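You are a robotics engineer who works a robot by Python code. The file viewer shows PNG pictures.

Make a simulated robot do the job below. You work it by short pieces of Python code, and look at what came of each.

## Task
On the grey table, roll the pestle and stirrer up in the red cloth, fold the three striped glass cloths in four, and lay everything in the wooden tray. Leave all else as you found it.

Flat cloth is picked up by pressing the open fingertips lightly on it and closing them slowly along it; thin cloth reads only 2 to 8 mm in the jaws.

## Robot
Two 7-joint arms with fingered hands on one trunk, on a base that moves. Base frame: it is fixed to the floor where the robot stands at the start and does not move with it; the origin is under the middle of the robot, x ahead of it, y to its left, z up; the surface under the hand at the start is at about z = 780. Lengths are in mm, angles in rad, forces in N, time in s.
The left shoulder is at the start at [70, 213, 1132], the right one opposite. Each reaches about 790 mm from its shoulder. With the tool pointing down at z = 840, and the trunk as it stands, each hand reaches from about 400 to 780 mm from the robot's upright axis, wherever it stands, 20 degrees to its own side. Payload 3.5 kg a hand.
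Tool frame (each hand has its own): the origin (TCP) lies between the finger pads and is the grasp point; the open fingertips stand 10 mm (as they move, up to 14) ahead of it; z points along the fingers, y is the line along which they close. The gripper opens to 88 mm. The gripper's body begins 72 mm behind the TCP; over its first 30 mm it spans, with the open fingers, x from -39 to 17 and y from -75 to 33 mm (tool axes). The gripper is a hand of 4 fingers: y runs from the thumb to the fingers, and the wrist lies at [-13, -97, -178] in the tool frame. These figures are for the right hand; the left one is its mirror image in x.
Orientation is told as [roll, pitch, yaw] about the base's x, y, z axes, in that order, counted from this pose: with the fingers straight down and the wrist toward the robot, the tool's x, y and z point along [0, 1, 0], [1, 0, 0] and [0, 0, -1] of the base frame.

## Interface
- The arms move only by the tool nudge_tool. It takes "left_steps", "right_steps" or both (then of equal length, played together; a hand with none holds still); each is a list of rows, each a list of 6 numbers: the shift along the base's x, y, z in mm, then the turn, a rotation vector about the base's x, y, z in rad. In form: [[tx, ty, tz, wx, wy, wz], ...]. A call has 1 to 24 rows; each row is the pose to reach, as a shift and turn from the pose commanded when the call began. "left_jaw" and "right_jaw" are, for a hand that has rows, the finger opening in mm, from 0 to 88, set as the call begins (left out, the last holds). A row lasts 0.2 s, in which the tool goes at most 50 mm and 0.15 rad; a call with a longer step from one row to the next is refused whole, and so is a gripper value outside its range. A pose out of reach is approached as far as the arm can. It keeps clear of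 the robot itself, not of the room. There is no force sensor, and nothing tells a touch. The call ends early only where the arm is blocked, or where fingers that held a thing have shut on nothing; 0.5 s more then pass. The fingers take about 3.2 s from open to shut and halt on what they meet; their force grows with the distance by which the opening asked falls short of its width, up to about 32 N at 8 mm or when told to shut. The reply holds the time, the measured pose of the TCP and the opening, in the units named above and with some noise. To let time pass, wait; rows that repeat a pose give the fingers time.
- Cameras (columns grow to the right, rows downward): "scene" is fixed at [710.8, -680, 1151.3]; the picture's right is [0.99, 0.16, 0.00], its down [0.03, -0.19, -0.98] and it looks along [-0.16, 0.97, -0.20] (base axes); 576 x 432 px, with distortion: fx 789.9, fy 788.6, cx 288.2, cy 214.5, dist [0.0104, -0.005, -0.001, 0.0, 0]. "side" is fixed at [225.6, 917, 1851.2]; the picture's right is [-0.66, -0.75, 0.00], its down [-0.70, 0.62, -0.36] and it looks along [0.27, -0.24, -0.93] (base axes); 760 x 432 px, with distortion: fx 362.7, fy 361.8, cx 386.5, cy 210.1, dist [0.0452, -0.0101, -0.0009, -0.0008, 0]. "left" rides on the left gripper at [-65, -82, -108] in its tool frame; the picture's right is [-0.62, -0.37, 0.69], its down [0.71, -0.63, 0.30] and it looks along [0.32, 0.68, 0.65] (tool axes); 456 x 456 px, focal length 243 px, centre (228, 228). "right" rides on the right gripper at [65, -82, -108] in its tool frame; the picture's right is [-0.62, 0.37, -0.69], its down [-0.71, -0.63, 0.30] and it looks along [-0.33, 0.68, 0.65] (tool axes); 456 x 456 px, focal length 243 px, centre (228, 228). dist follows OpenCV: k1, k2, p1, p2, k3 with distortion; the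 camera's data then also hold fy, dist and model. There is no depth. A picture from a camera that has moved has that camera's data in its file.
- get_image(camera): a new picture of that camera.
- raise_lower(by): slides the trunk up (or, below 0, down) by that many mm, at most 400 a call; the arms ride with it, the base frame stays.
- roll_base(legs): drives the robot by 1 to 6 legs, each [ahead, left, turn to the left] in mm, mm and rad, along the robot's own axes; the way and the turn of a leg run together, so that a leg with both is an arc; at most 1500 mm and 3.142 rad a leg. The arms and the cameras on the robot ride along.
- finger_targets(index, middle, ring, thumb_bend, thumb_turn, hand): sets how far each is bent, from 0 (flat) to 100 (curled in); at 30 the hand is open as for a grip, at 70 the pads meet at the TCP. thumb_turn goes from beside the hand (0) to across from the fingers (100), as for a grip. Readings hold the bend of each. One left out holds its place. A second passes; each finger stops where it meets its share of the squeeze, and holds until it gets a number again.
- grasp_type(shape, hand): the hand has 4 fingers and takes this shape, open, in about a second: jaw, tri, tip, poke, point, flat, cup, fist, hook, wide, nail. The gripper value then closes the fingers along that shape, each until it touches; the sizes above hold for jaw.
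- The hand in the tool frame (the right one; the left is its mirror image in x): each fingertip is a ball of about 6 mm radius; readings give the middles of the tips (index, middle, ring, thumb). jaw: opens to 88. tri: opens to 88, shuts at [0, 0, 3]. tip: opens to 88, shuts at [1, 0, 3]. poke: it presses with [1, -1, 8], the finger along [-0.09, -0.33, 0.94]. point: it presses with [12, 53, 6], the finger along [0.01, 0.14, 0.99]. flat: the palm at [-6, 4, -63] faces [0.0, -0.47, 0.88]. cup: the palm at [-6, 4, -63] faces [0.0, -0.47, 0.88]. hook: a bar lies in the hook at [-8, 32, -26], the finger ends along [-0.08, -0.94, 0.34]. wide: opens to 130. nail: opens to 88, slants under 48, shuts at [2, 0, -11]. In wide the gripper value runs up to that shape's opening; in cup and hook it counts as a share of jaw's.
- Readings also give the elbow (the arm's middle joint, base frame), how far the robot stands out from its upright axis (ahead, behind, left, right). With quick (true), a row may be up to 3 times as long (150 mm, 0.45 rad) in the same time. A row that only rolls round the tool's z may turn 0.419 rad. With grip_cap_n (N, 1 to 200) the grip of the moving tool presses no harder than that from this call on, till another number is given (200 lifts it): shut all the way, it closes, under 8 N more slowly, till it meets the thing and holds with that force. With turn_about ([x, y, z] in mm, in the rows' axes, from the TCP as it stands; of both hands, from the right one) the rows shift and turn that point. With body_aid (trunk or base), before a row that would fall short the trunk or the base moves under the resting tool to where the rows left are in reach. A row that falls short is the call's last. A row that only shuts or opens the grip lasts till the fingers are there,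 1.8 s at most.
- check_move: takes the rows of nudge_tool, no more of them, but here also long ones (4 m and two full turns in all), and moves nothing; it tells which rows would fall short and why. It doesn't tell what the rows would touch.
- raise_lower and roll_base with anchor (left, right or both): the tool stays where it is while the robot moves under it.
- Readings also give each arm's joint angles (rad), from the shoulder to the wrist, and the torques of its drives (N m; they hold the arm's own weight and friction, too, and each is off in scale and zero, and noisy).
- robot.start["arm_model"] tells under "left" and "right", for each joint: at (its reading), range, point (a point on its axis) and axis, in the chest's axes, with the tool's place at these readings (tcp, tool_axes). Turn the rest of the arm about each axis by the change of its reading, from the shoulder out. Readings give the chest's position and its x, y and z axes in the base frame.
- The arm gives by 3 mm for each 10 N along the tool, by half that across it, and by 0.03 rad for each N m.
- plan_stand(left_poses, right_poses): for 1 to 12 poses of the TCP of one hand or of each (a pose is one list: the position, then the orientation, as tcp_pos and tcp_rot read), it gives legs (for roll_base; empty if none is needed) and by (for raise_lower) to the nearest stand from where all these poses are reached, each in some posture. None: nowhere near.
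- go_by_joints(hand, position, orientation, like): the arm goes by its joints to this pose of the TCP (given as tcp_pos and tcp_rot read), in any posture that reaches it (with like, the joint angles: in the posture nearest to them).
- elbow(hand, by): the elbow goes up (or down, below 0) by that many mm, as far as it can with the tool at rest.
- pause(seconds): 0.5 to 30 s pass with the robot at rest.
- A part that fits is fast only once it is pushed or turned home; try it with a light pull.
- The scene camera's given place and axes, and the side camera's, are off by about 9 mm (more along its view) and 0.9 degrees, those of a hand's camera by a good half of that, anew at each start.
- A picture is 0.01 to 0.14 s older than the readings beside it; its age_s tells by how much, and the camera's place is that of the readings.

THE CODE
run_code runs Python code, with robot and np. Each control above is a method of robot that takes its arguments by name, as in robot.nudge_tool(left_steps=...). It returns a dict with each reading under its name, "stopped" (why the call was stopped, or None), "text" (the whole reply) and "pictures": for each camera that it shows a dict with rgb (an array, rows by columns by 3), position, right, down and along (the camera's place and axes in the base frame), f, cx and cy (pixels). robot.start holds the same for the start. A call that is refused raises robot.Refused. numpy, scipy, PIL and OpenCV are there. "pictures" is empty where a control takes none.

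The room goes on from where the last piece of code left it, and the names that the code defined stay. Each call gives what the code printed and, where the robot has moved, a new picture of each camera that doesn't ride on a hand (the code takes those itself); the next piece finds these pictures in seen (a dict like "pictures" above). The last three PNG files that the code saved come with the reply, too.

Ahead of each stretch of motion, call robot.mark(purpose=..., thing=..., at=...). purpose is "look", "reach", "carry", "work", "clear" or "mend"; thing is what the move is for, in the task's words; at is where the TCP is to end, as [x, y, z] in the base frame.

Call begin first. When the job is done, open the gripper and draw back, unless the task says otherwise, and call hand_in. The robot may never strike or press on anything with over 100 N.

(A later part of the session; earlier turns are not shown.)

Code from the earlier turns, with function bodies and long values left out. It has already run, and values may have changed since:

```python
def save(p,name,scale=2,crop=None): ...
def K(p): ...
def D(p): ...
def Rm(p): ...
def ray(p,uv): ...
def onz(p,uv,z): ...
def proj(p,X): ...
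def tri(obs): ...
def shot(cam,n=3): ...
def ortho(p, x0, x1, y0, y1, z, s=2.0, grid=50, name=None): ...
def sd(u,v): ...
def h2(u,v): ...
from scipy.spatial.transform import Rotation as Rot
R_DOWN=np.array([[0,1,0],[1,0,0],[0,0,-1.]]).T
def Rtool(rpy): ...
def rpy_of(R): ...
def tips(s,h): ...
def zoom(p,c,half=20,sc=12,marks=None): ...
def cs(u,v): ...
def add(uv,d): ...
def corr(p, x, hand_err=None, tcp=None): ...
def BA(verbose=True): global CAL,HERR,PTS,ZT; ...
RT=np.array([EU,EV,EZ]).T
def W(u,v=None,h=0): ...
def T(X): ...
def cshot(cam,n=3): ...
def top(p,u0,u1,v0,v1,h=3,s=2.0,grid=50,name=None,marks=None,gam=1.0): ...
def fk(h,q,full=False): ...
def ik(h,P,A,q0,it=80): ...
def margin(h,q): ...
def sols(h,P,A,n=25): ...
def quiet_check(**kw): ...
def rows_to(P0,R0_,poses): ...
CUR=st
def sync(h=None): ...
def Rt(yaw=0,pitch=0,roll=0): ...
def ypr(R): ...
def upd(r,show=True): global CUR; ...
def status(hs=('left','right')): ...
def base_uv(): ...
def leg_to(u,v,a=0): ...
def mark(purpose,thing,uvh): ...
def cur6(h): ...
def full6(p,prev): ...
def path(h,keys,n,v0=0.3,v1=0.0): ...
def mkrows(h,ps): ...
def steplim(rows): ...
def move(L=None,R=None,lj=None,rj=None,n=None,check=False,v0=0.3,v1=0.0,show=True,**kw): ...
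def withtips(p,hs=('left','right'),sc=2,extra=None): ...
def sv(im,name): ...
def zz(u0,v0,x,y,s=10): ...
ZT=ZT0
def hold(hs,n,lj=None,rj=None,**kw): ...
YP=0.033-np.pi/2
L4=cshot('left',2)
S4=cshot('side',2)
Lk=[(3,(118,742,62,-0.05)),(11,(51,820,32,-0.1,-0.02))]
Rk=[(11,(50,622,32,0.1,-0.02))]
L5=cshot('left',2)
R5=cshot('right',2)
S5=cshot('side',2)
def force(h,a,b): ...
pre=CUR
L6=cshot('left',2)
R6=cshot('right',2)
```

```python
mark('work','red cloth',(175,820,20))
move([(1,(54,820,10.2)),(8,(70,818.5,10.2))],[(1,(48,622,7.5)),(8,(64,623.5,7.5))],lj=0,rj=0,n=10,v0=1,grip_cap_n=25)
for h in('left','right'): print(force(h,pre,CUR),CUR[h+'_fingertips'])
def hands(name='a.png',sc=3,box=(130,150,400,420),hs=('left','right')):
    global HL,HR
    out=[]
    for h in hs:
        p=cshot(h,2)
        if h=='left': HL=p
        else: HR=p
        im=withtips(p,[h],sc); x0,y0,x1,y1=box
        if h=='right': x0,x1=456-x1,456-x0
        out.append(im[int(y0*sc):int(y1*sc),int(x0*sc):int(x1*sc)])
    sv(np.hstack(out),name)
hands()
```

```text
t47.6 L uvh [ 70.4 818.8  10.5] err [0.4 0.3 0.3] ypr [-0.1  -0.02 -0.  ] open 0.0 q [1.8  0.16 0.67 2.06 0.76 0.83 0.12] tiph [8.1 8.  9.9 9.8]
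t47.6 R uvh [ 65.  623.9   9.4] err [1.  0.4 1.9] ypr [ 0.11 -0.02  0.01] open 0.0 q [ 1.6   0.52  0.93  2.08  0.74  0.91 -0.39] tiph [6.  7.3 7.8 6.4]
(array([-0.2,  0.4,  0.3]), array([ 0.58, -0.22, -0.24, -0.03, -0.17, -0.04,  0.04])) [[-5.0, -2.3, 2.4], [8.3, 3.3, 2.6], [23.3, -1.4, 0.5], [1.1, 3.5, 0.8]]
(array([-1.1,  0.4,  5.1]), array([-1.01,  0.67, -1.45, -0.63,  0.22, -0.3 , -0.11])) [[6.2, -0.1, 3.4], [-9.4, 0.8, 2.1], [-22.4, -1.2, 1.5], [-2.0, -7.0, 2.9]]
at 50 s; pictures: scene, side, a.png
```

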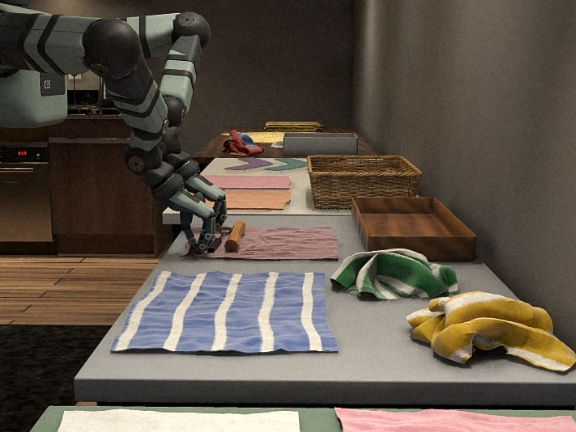

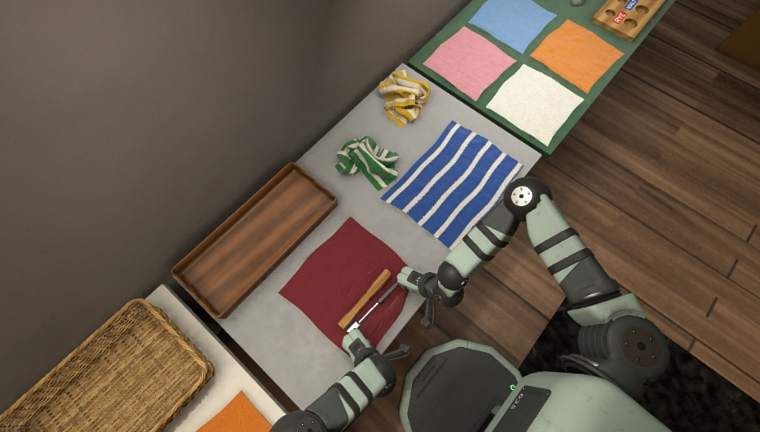

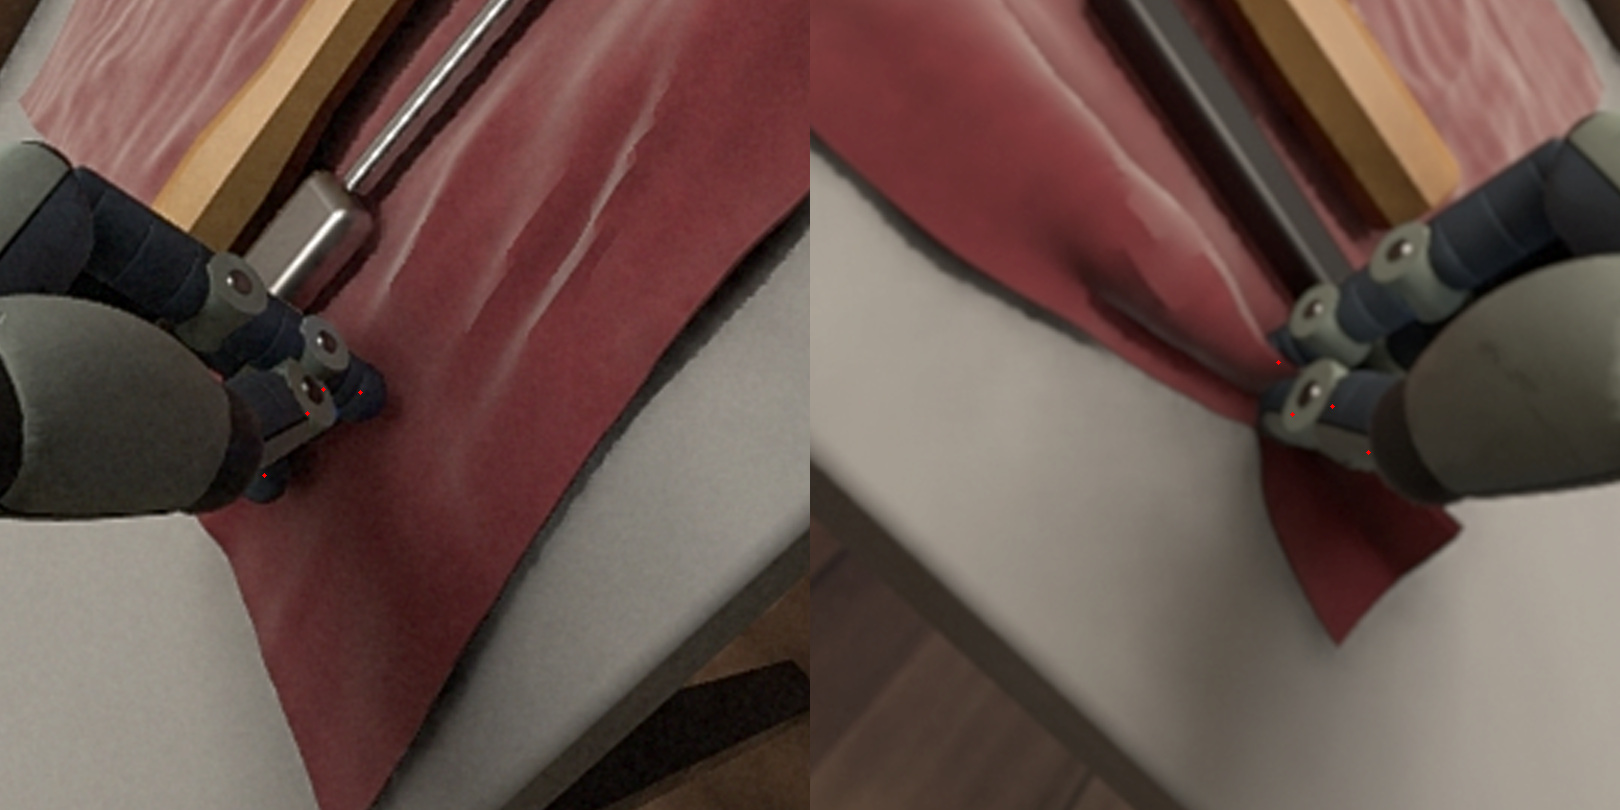

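```python
sv(top(HL,-20,160,740,900,3,4,grid=20,gam=.7),'a.png')
print(T(tips(CUR,'left')).round(1))
```

```text
[[ 67.6 814.1   8.1]
 [ 74.6 826.7   8. ]
 [ 71.4 842.1   9.9]
 [ 74.  819.6   9.8]]
at 50 s; pictures: a.png
```

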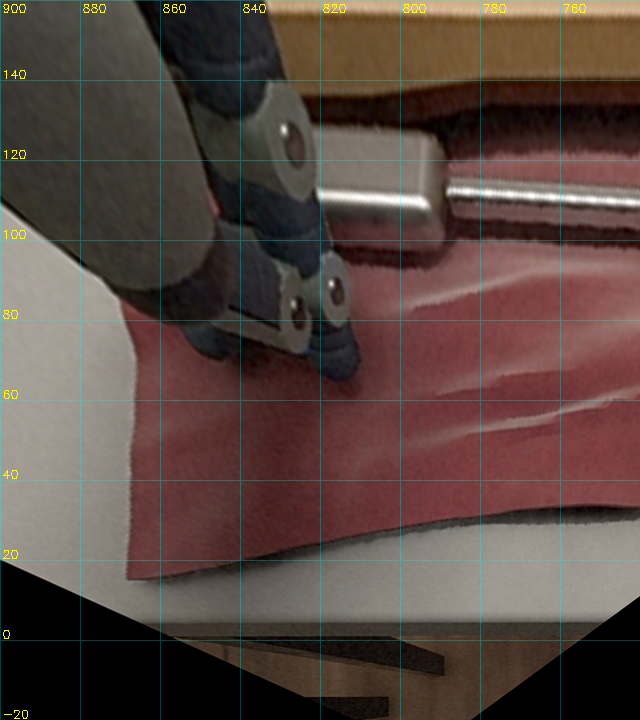

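```python
mark('mend','red cloth',(55,822,8))
sync('left')
move([(2,(68,819,17)),(6,(55,822,16)),(10,(55,822,7.2))],lj=40)
print(force('left',pre,CUR),CUR['left_fingertips'])
```

```text
t53.4 L uvh [ 54.8 821.8  10.4] err [-0.2 -0.2  3.2] ypr [-0.1  -0.02 -0.  ] open 40.0 q [1.78 0.16 0.68 2.1  0.82 0.88 0.17] tiph [ 7.5  8.2 10.6  7.2]
(array([-1.9,  1. , 11.2]), array([-2.82, -0.3 , -1.84, -0.21, -0.29, -0.71, -0.12])) [[-4.5, 26.1, 3.5], [9.2, 25.7, 2.7], [23.1, 26.3, 0.3], [-0.2, -27.0, 2.6]]
at 53 s; pictures: scene, side
```

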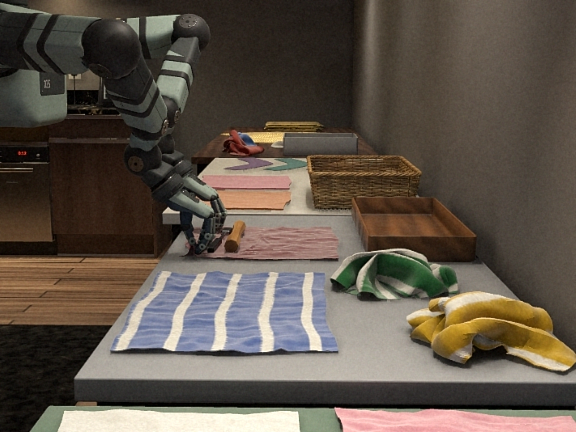

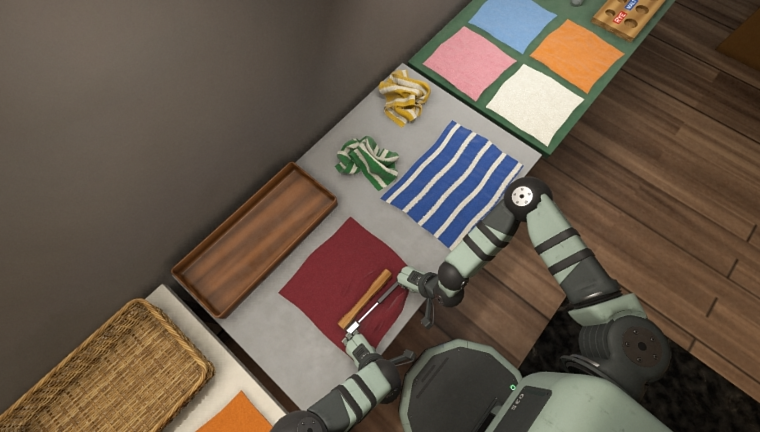

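```python
move([(1,(56,822,7.8)),(8,(66,821,7.8))],lj=0,n=10,v0=1,grip_cap_n=25)
print(force('left',pre,CUR),CUR['left_fingertips'])
hands()
```

```text
t55.9 L uvh [ 65.6 820.6  10.9] err [-0.4 -0.4  3.1] ypr [-0.1  -0.02 -0.  ] open 0.0 q [1.79 0.17 0.68 2.07 0.78 0.85 0.12] tiph [ 8.   8.  10.2  6.9]
(array([-3.7,  1.6, 11.4]), array([-2.49, -0.27, -1.75, -0.68, -0.34, -0.34, -0.1 ])) [[-5.3, 0.5, 2.9], [10.5, -2.3, 2.8], [23.1, -1.1, 0.6], [0.0, -10.5, 3.8]]
at 56 s; pictures: scene, side, a.png
```

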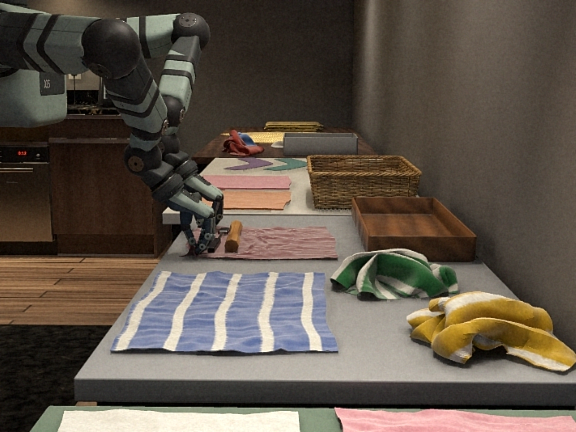

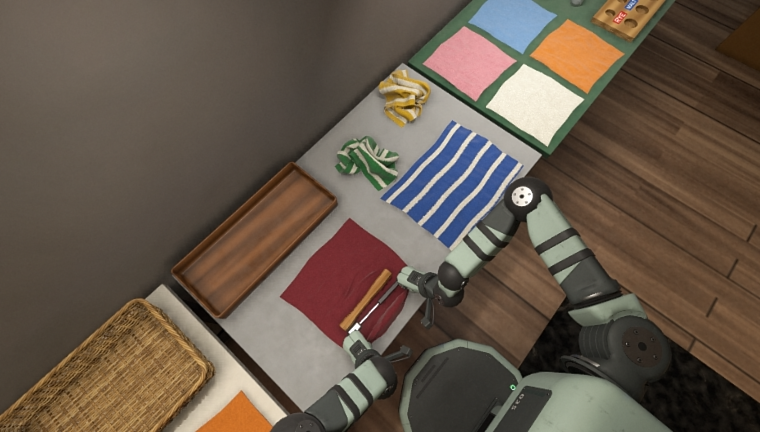

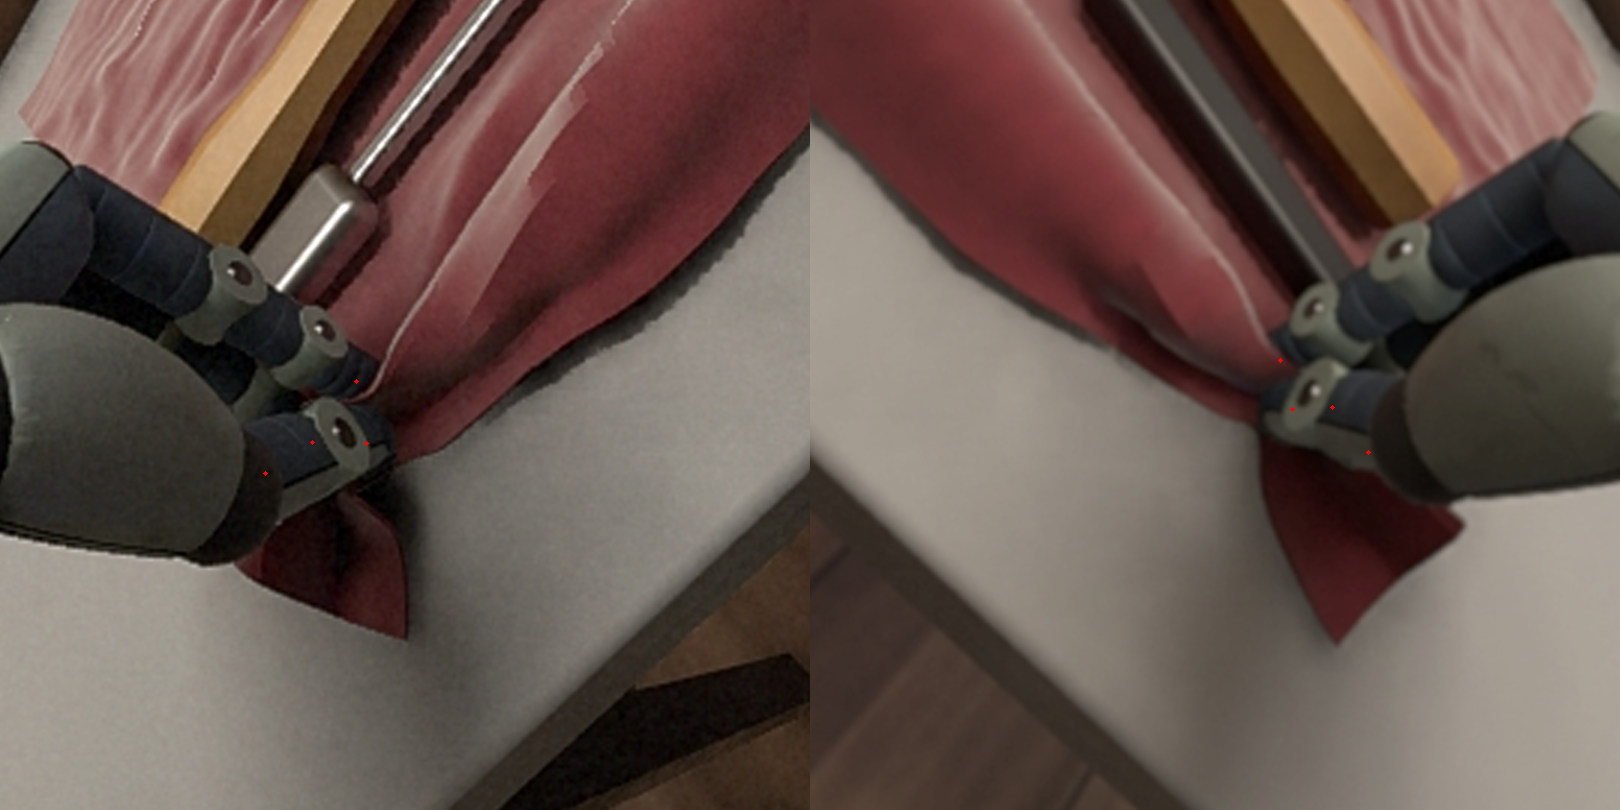

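```python
mark('work','red cloth',(148,820,46))
Lk=[(5,(80,822,32,-0.1,0.1)),(10,(112,823,47,-0.1,0.35)),(16,(150,823,47,-0.1,0.6))]
Rk=[(5,(78,622,31,0.1,0.1)),(10,(109,621,46,0.1,0.35)),(16,(146,621,46,0.1,0.6))]
move(Lk,Rk,check=True)
move(Lk,Rk)
print(CUR['left_fingertips'],CUR['right_fingertips'])
hands(sc=2,box=(0,0,456,456))
def scz(name='b.png',box=(150,170,400,290),sc=6):
    global C
    C=cshot('scene',3); im=withtips(C,[],sc); x0,y0,x1,y1=box; sv(im[y0*sc:y1*sc,x0*sc:x1*sc],name)
scz()
```

```text
[(np.float64(8.3), np.float64(0.055)), (np.float64(8.1), np.float64(0.056))] every row is in reach
t59.6 L uvh [150.6 822.7  47.1] err [ 0.6 -0.3  0.1] ypr [-0.09  0.6   0.01] open 0.0 q [ 1.84  0.08  0.7   1.28  0.78 -0.41 -0.35] tiph [43.6 46.1 47.4 50.6]
t59.6 R uvh [149.  621.1  47.4] err [3.  0.1 1.4] ypr [0.09 0.6  0.  ] open 0.0 q [ 1.69  0.21  1.03  1.18  1.08 -0.24 -0.67] tiph [44.1 43.4 46.8 48.1]
[[-5.6, 1.3, 3.3], [10.2, -2.4, 2.9], [23.1, -1.1, 0.6], [0.1, -9.0, 1.9]] [[6.0, 0.8, 3.5], [-11.0, 1.1, 4.1], [-22.4, -1.2, 1.5], [-1.2, -4.6, 2.3]]
at 60 s; pictures: scene, side, a.png, b.png
```

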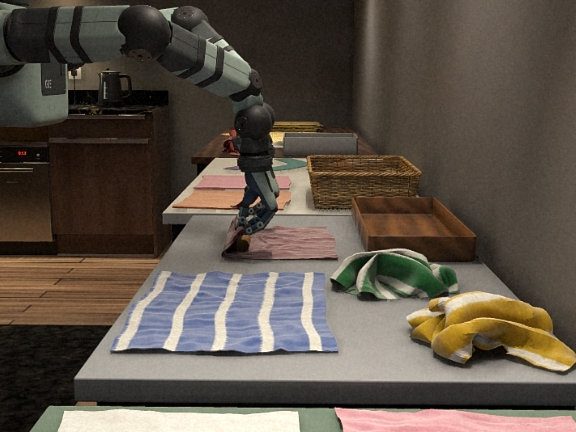

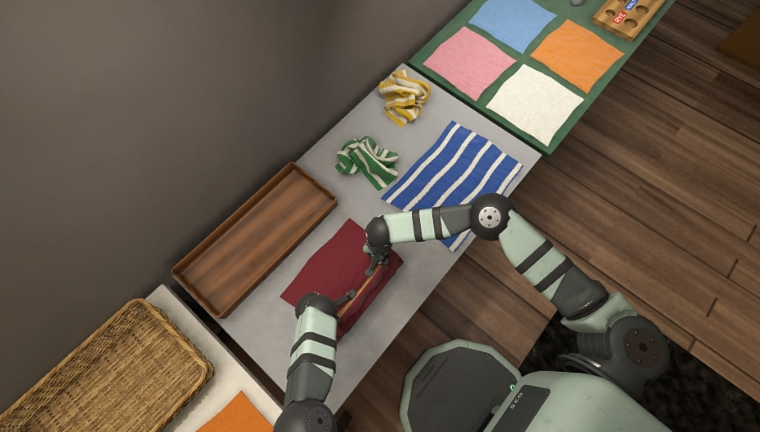

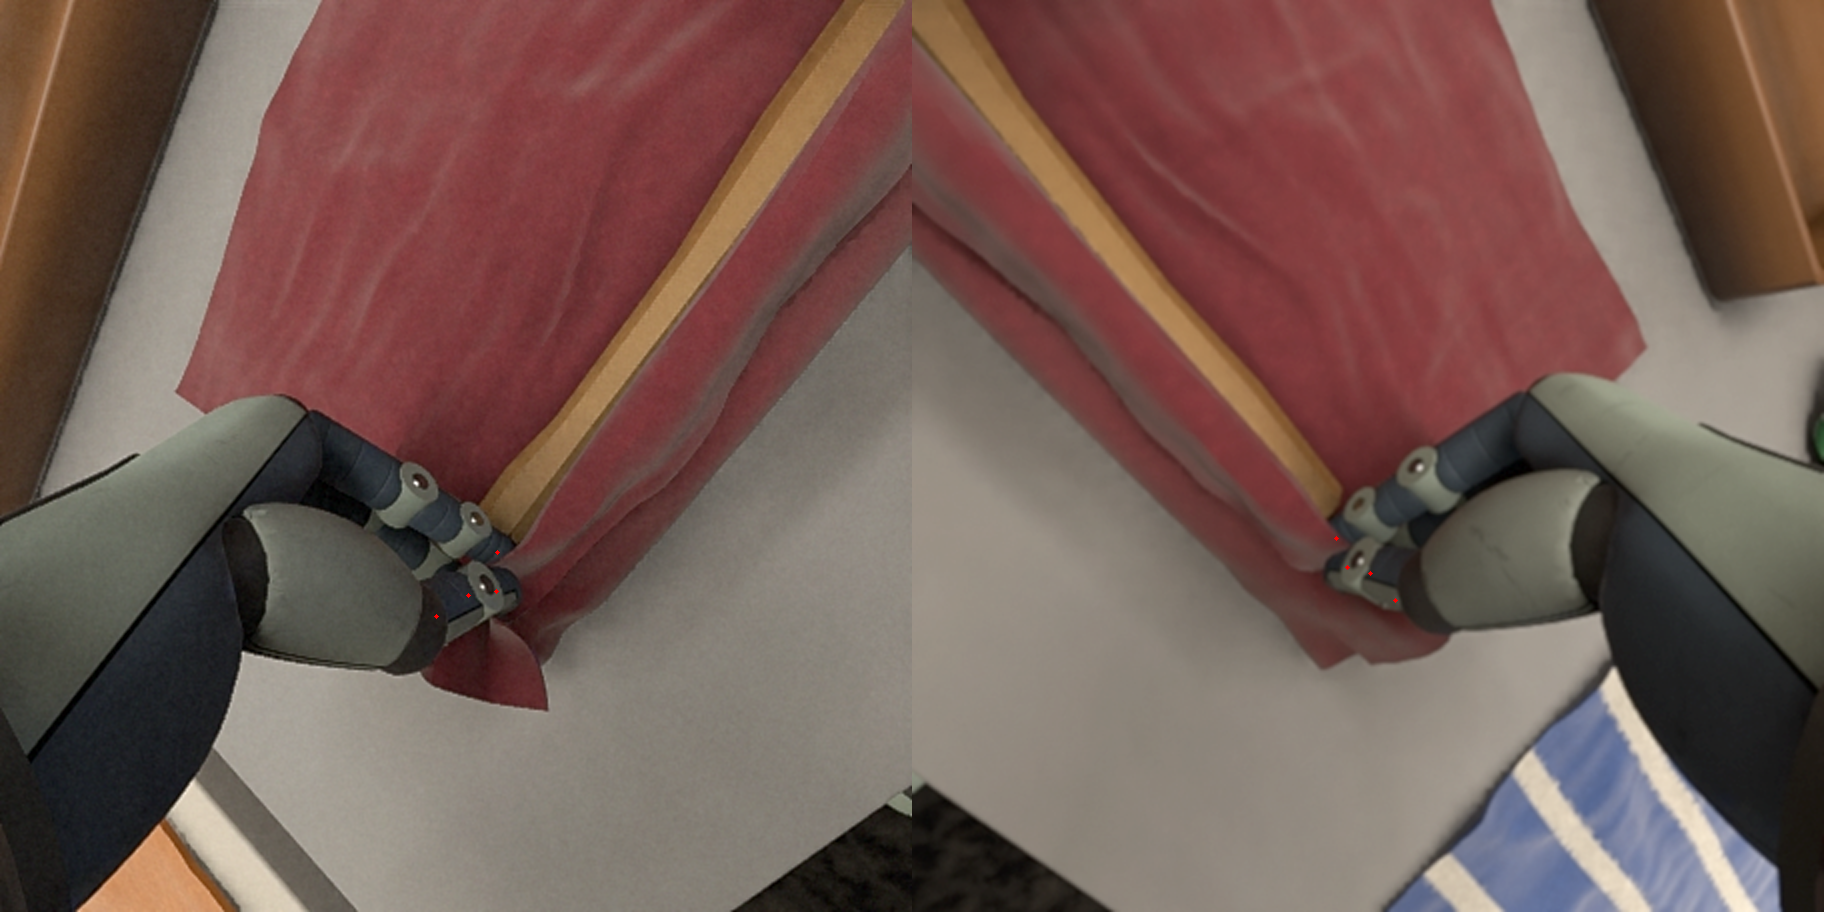

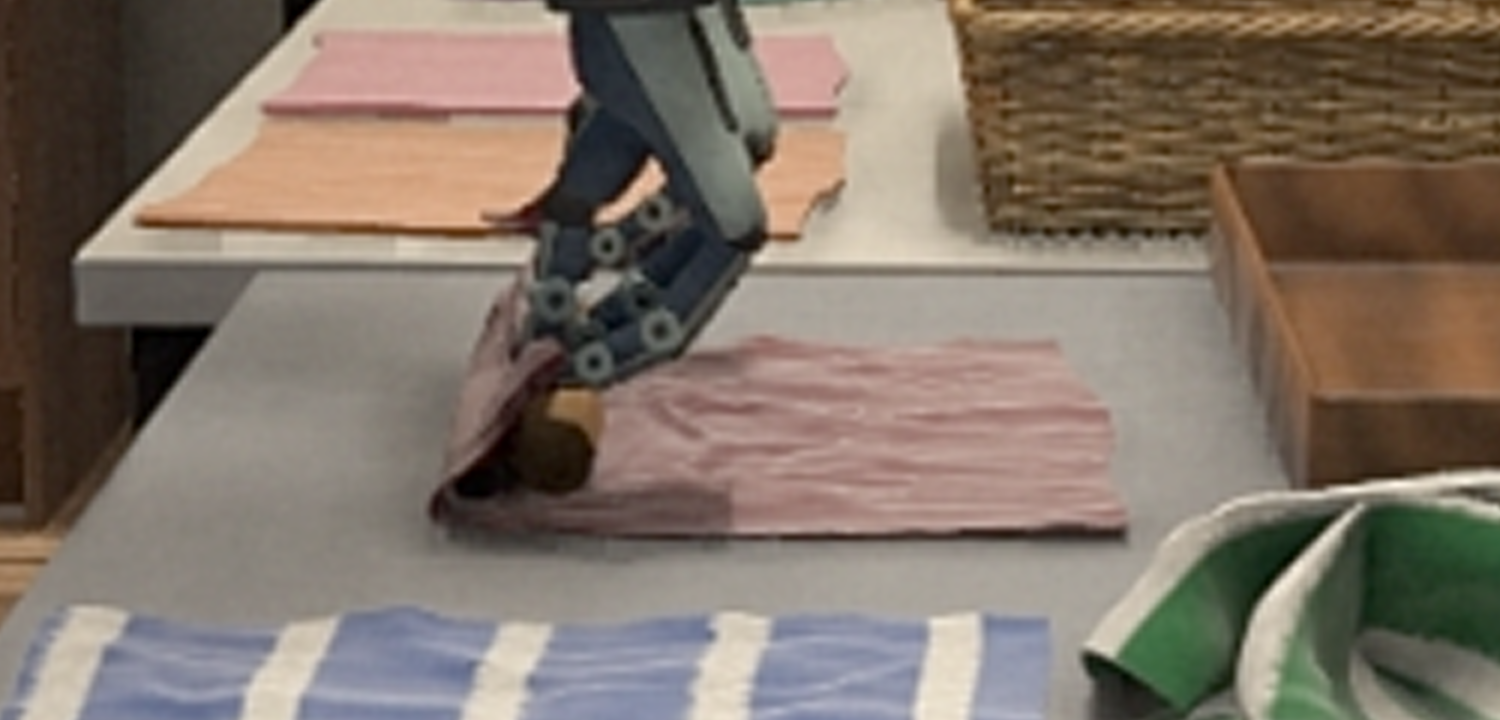

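```python
def onv(p,uv,v):
    o,d=ray(p,uv); o=T(o); d=d@RT; return (o+d*(v-o[1])/d[1]).round(1)
def onh(p,uv,h): return T(onz(p,uv,ZT+h)).round(1)
def sz(x,y,box=(150,170),sc=6): return (box[0]+(x+.5)/sc-.5,box[1]+(y+.5)/sc-.5)
print(onv(C,sz(553,455),622),onv(C,sz(475,483),622),onv(C,sz(430,510),572),onv(C,sz(1127,530),572))
print(onh(HL,h2(540,432),22),onh(HL,h2(838,0),22),onh(HR,h2(1342-912,490),22),onh(HR,h2(1000-912,80),22))
print(T(tips(CUR,'left')).round(),T(tips(CUR,'right')).round())
```

```text
[149.4 622.   16.3] [124.5 622.    7. ] [114.8 572.    9.9] [329.2 572.    4.7]
[163.8 783.9  22. ] [169.8 651.9  22. ] [161.  630.1  22. ] [155.8 777.   22. ]
[[149. 817.  44.]
 [148. 833.  46.]
 [152. 846.  47.]
 [142. 824.  51.]] [[147. 627.  44.]
 [149. 610.  43.]
 [149. 599.  47.]
 [144. 620.  48.]]
at 60 s; pictures: none, as the robot has not moved
```

```python
move([(4,(169,823,43,-0.1,0.6))],[(4,(166,621,42,0.1,0.6))],v1=.8,show=False)
Lk=[(4,(190,823,37,-0.1,0.45)),(8,(209,823,28,-0.1,0.3)),(12,(220,823,48,-0.1,0.15)),(15,(215,823,72,-0.1,0.0))]
Rk=[(4,(187,621,36,0.1,0.45)),(8,(206,621,27,0.1,0.3)),(12,(217,621,47,0.1,0.15)),(15,(212,621,72,0.1,0.0))]
move(Lk,Rk,lj=26,rj=26,v0=.8)
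hands(sc=2,box=(0,0,456,456)); scz()
```

```text
t65.8 L uvh [214.5 823.2  71. ] err [-0.5  0.2 -1. ] ypr [-0.1  0.   0. ] open 26.6 q [ 1.92  0.22  0.69  1.62  0.59  0.33 -0.26] tiph [67.7 68.3 71.7 68.8]
t65.8 R uvh [211.2 620.7  71.3] err [-0.8 -0.3 -0.7] ypr [ 0.09 -0.    0.  ] open 27.7 q [ 1.74  0.43  1.02  1.6   0.73  0.43 -0.59] tiph [67.2 67.7 70.7 68.8]
at 66 s; pictures: scene, side, a.png, b.png
```

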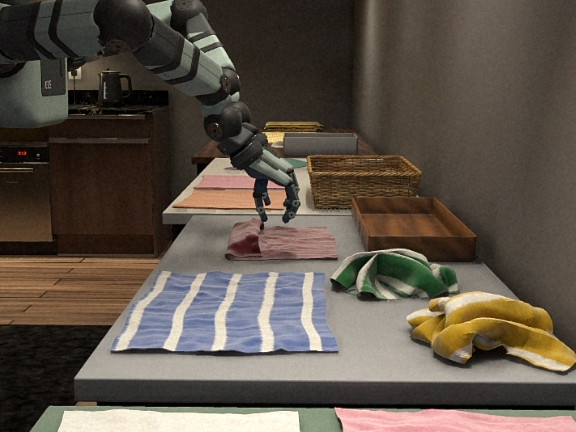

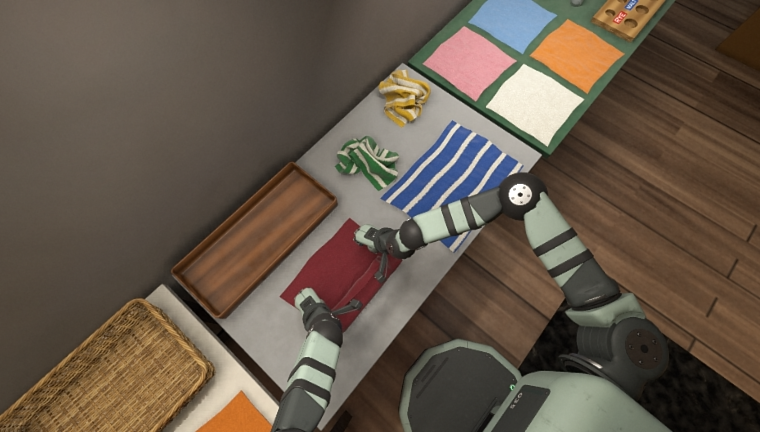

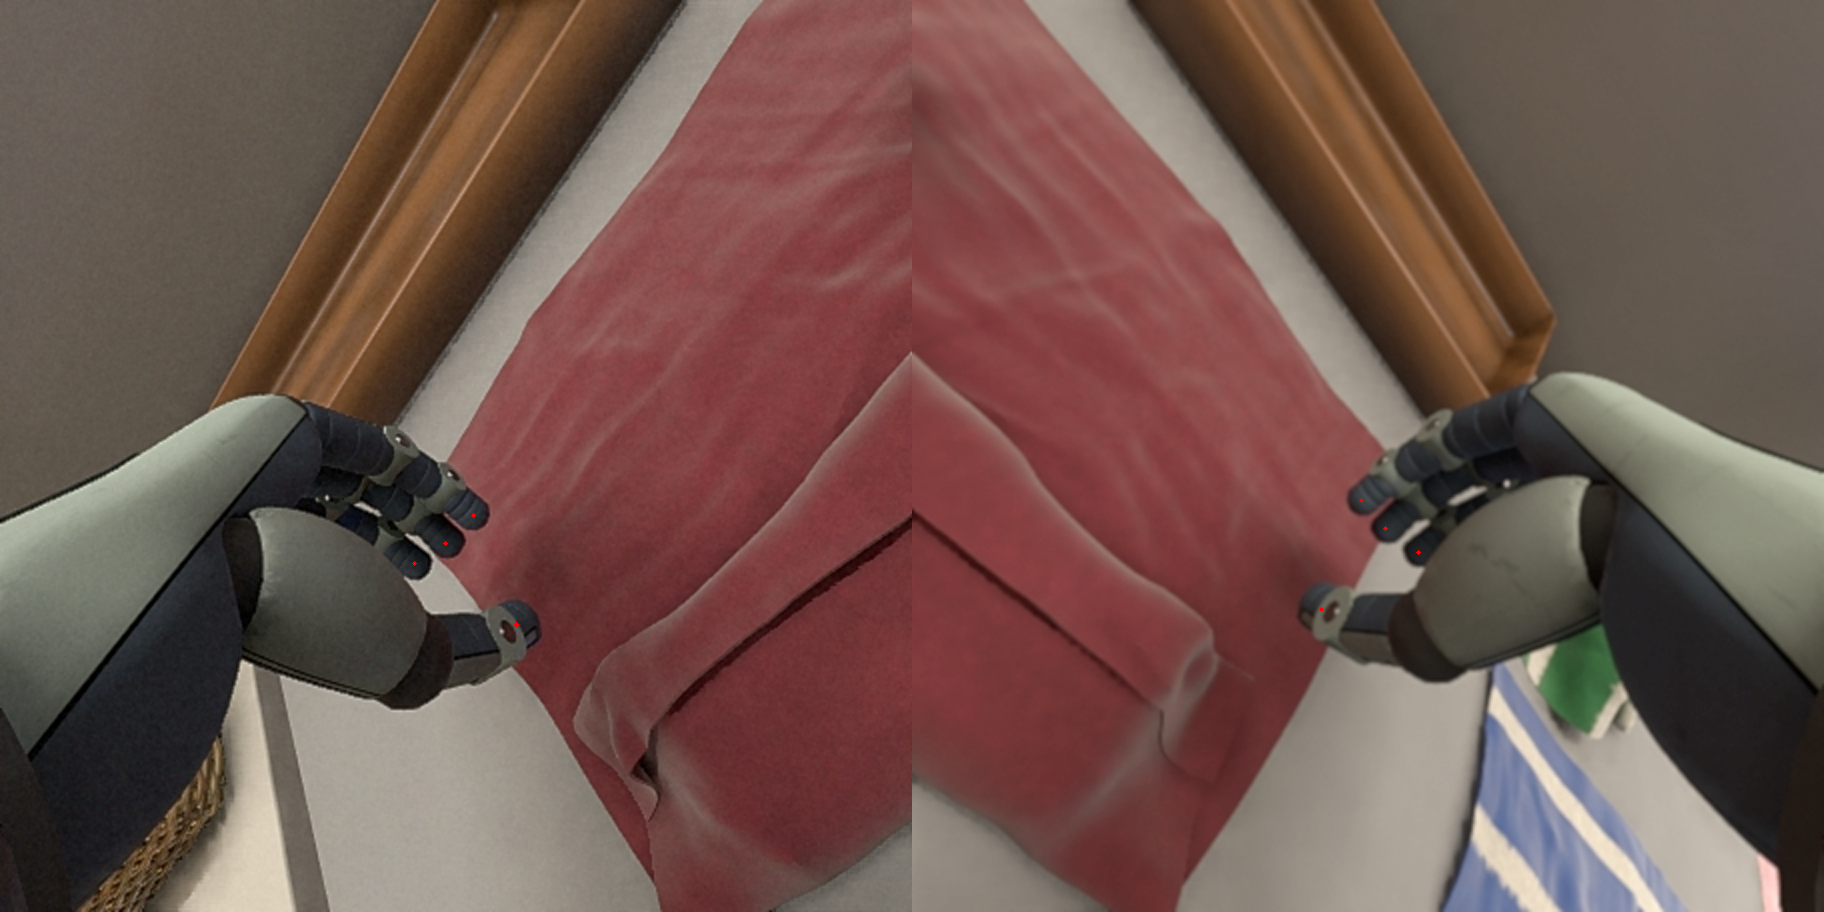

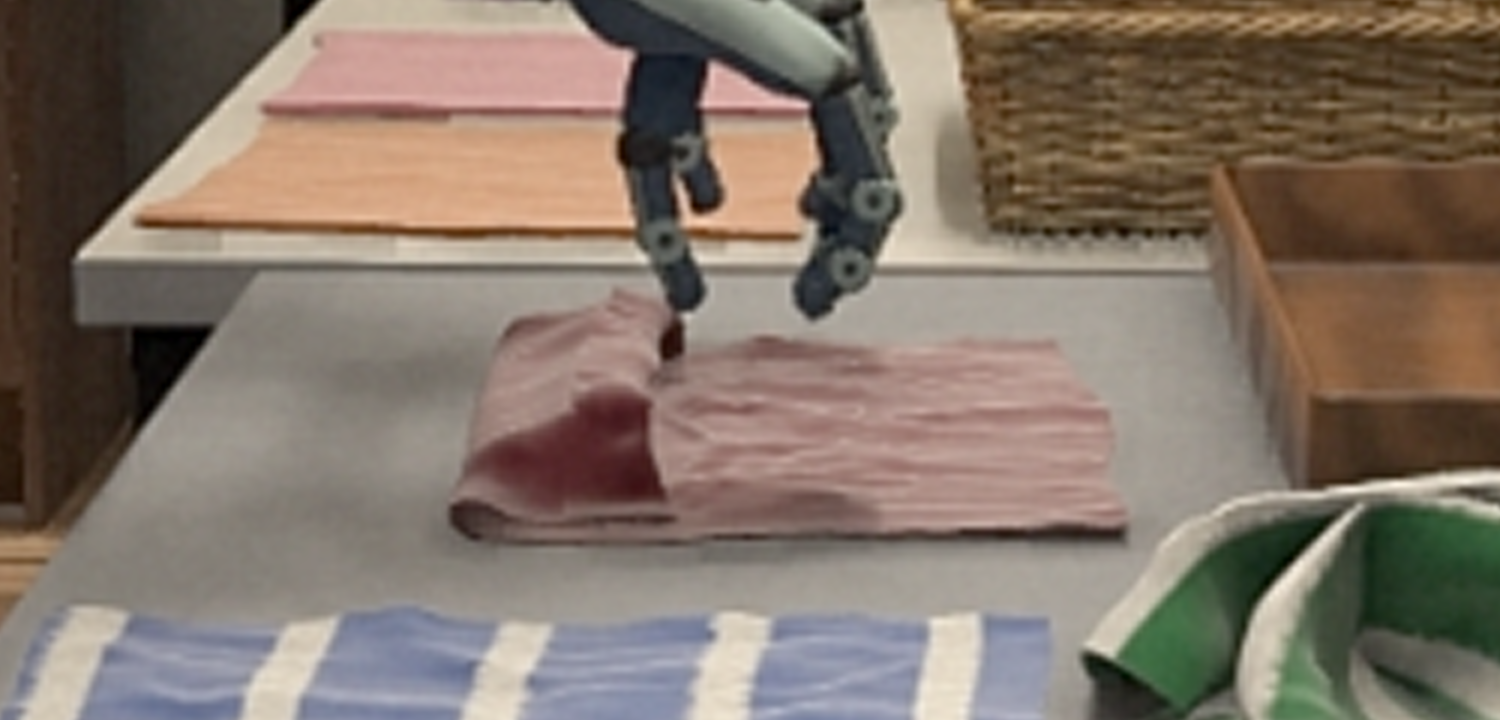

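```python
S=cshot('side',3)
sv(np.vstack([top(HL,100,240,560,890,32,3.5,grid=20,gam=.7),top(HR,100,240,560,890,32,3.5,grid=20,gam=.7),top(S,100,240,560,890,32,3.5,grid=20,gam=.6)]),'a.png')
for xy in [(448,515),(470,455),(575,400),(610,385),(648,400),(665,490)]: print(xy,onv(C,sz(*xy),572),onv(C,sz(*xy),625))
```

```text
(448, 515) [120.4 572.    8.3] [115.5 625.   -4.2]
(470, 455) [127.4 572.   27.3] [122.7 625.   15.5]
(575, 400) [159.7 572.   44.8] [156.3 625.   33.6]
(610, 385) [170.5 572.   49.5] [167.4 625.   38.5]
(648, 400) [182.1 572.   44.9] [179.5 625.   33.7]
(665, 490) [187.2 572.   16.6] [184.8 625.    4.3]
at 66 s; pictures: a.png
```

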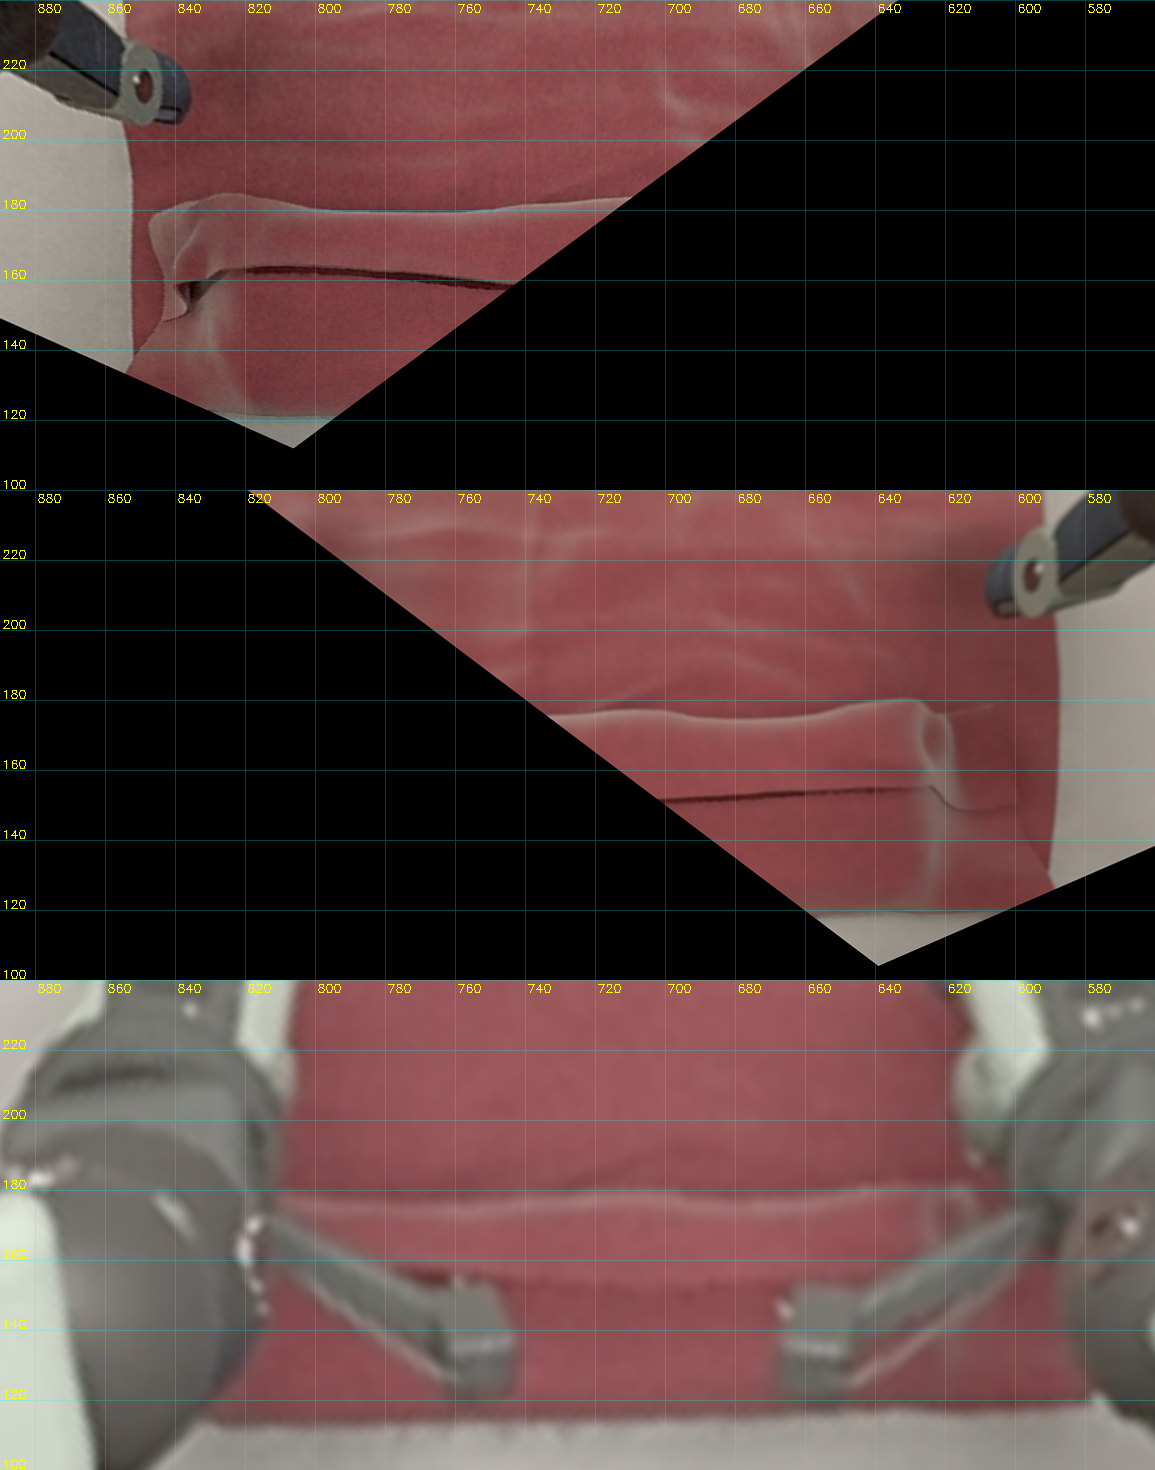

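```python
mark('reach','red cloth',(110,800,20))
upd(robot.grasp_type(shape='flat',hand='left'),False); upd(robot.grasp_type(shape='flat',hand='right'))
for h in('left','right'): print(CUR[h+'_fingertips'],CUR[h+'_bend'],CUR[h+'_opening'])
hands(sc=1.5,box=(0,0,456,456))
C=cshot('scene',3)
def toolpts(h,pts): return T(np.array(CUR[h+'_tcp_pos'])+np.array(pts,float)@Rtool(CUR[h+'_tcp_rot']).T)
grid=[(-9,y,z) for y in range(-100,101,20) for z in range(-160,1,20)]
im=withtips(C,['right'],7,toolpts('right',grid)); sv(im[120*7:235*7,200*7:345*7],'b.png')
```

```text
t67.6 L uvh [214.  823.6  71.6] err [-1.   0.6 -0.4] ypr [-0.1   0.01  0.  ] open 80.6 q [ 1.93  0.22  0.69  1.62  0.59  0.34 -0.26] tiph [ 92.   88.4  91.2 111.4]
t67.6 R uvh [211.1 620.7  71.4] err [-0.9 -0.3 -0.6] ypr [ 0.09 -0.    0.  ] open 80.6 q [ 1.74  0.43  1.02  1.6   0.73  0.43 -0.59] tiph [ 89.3  86.   88.2 109.9]
[[-10.1, 80.2, -20.8], [9.5, 88.4, -17.2], [26.5, 81.7, -20.0], [-33.3, 46.9, -40.0]] [1.0, 0.0, 0.0, 70.0, 0.0] 80.6
[[9.2, 77.6, -17.7], [-9.1, 85.9, -14.5], [-27.3, 78.6, -16.7], [39.5, 43.8, -38.3]] [3.0, 3.0, 4.0, 33.0, 18.0] 80.6
at 68 s; pictures: scene, side, a.png, b.png
```

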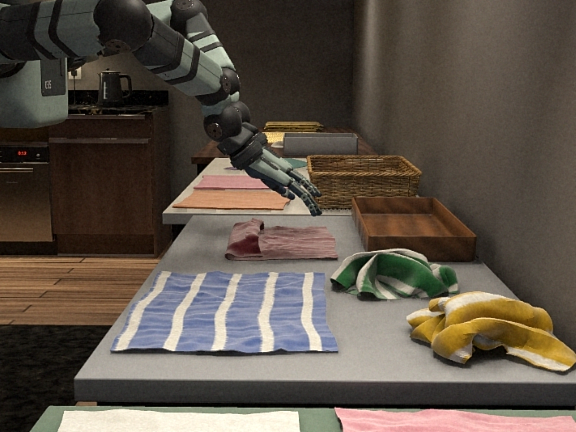

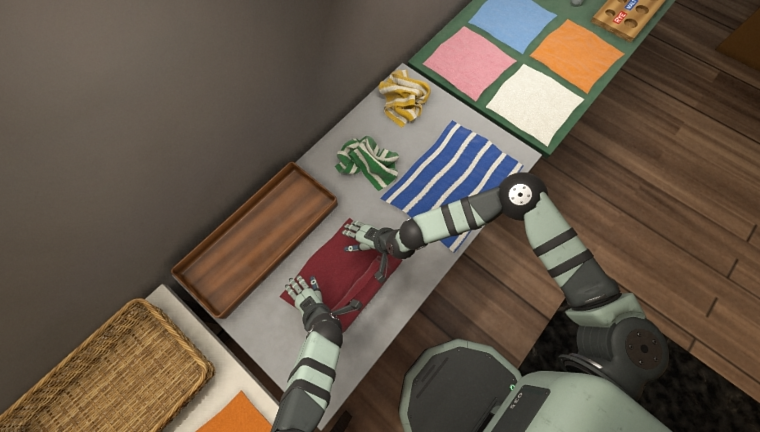

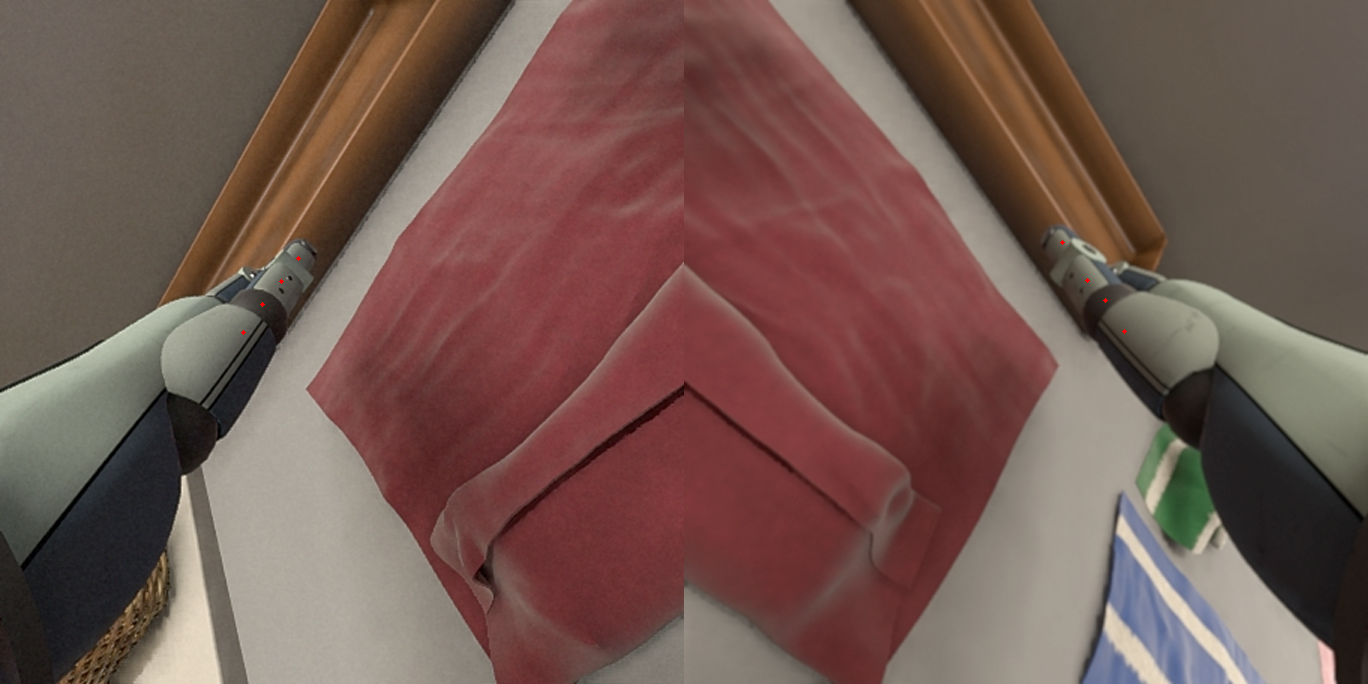

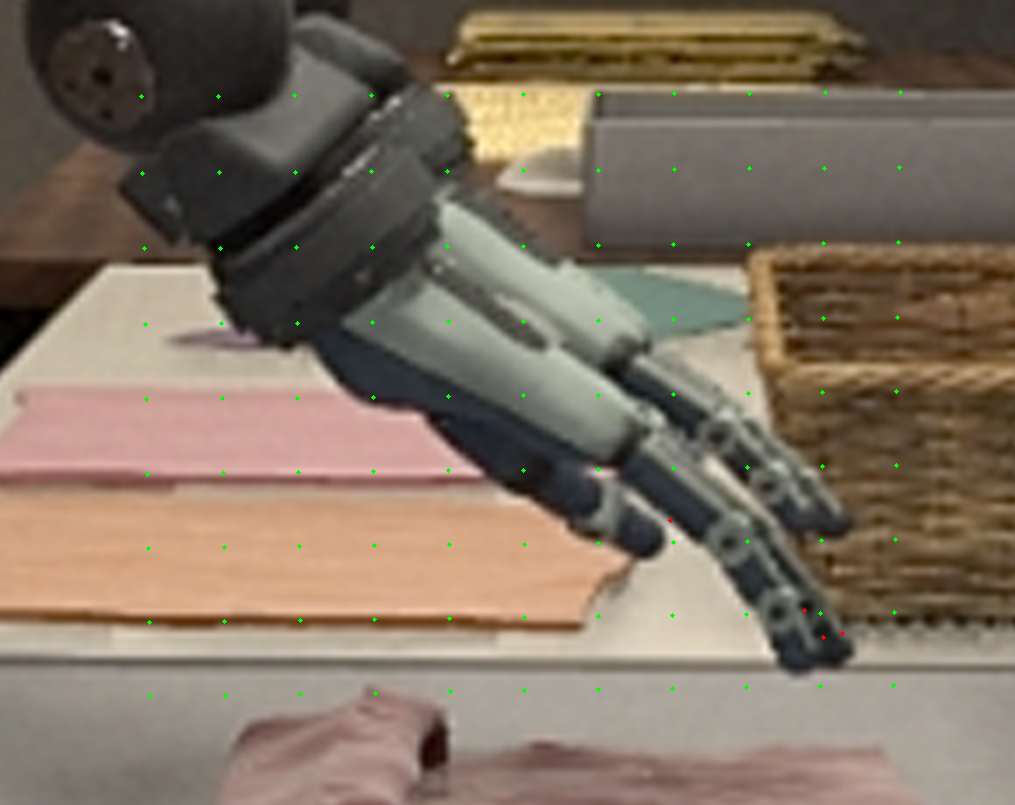

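```python
def flatR(h,psi=0.27,tilt=np.radians(14),phi=0.17):
    sg=-1 if h=='left' else 1
    R=(Rot.from_euler('z',sg*psi)*Rot.from_euler('y',tilt)*Rot.from_euler('x',sg*phi)*Rot.from_euler('y',-np.radians(40))).as_matrix()
    return R@R_DOWN   # in table axes
RING={'left':np.array([26.5,81.7,-20.]),'right':np.array([-26.5,81.7,-20.])}
def flatpose(h,tip,**k):
    R=flatR(h,**k); p=np.array(tip,float)-R@RING[h]; return tuple(p)+tuple(rpy_of(R)[::-1])
for h,v in(('left',800),('right',648)):
    p=flatpose(h,(167,v,35)); R=flatR(h); sg=-1 if h=='left' else 1
    print(np.round(p,2))
    for nm,q in [('cam',(65,-82,-108)),('thumb',(35,47,-40)),('index',(10,80,-21)),('middle',(-9,88,-17)),('flange',(-13,-80,-106)),('thenar',(20,-35,-78))]:
        print('  ',nm,(np.array(p[:3])+R@(np.array(q)*[sg,1,1])).round())
def stroke(h,P0,P1,v,top0,top1,s0=3,n=12):
    tl=np.arctan(np.tan(np.radians(14))/np.cos(0.27)); out=[]
    for i in range(n+1):
        f=i/n; f=f*f*(3-2*f)*0.5+f*0.5; P=P0+(P1-P0)*f; tp=top0+(top1-top0)*f; R=tp/2; s=s0+P-P0
        out.append((P+(R+6)*np.sin(tl)+s*np.cos(tl),v,R+(R+6)*np.cos(tl)-s*np.sin(tl)))
    return out
sync()
a=stroke('left',159,217,800,32,34); print(np.round(a[0]),np.round(a[-1]))
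def seqk(h,v):
    k=[(10,flatpose(h,(167,v,50)))]
    k+=[(13,flatpose(h,(167,v,35))),(18,flatpose(h,(285,v,22))),(24,flatpose(h,(370,v,30)))]
    return k
move(seqk('left',800),seqk('right',648),check=True)
```

```text
[ 95.92 780.66 -13.49  -0.15  -0.44  -0.18]
   cam [-34. 755.  58.]
   thumb [114. 750.  48.]
   index [157. 765.  41.]
   middle [170. 782.  38.]
   flange [-14. 830.  44.]
   thenar [ 30. 785.  44.]
[ 95.92 667.34 -13.49   0.15  -0.44   0.18]
   cam [-34. 693.  58.]
   thumb [114. 698.  48.]
   index [157. 683.  41.]
   middle [170. 666.  38.]
   flange [-14. 618.  44.]
   thenar [ 30. 663.  44.]
[167. 800.  37.] [282. 800.  24.]
[(np.float64(30.8), np.float64(0.07)), (np.float64(30.8), np.float64(0.069))] every row is in reach
at 68 s; pictures: scene, side
```

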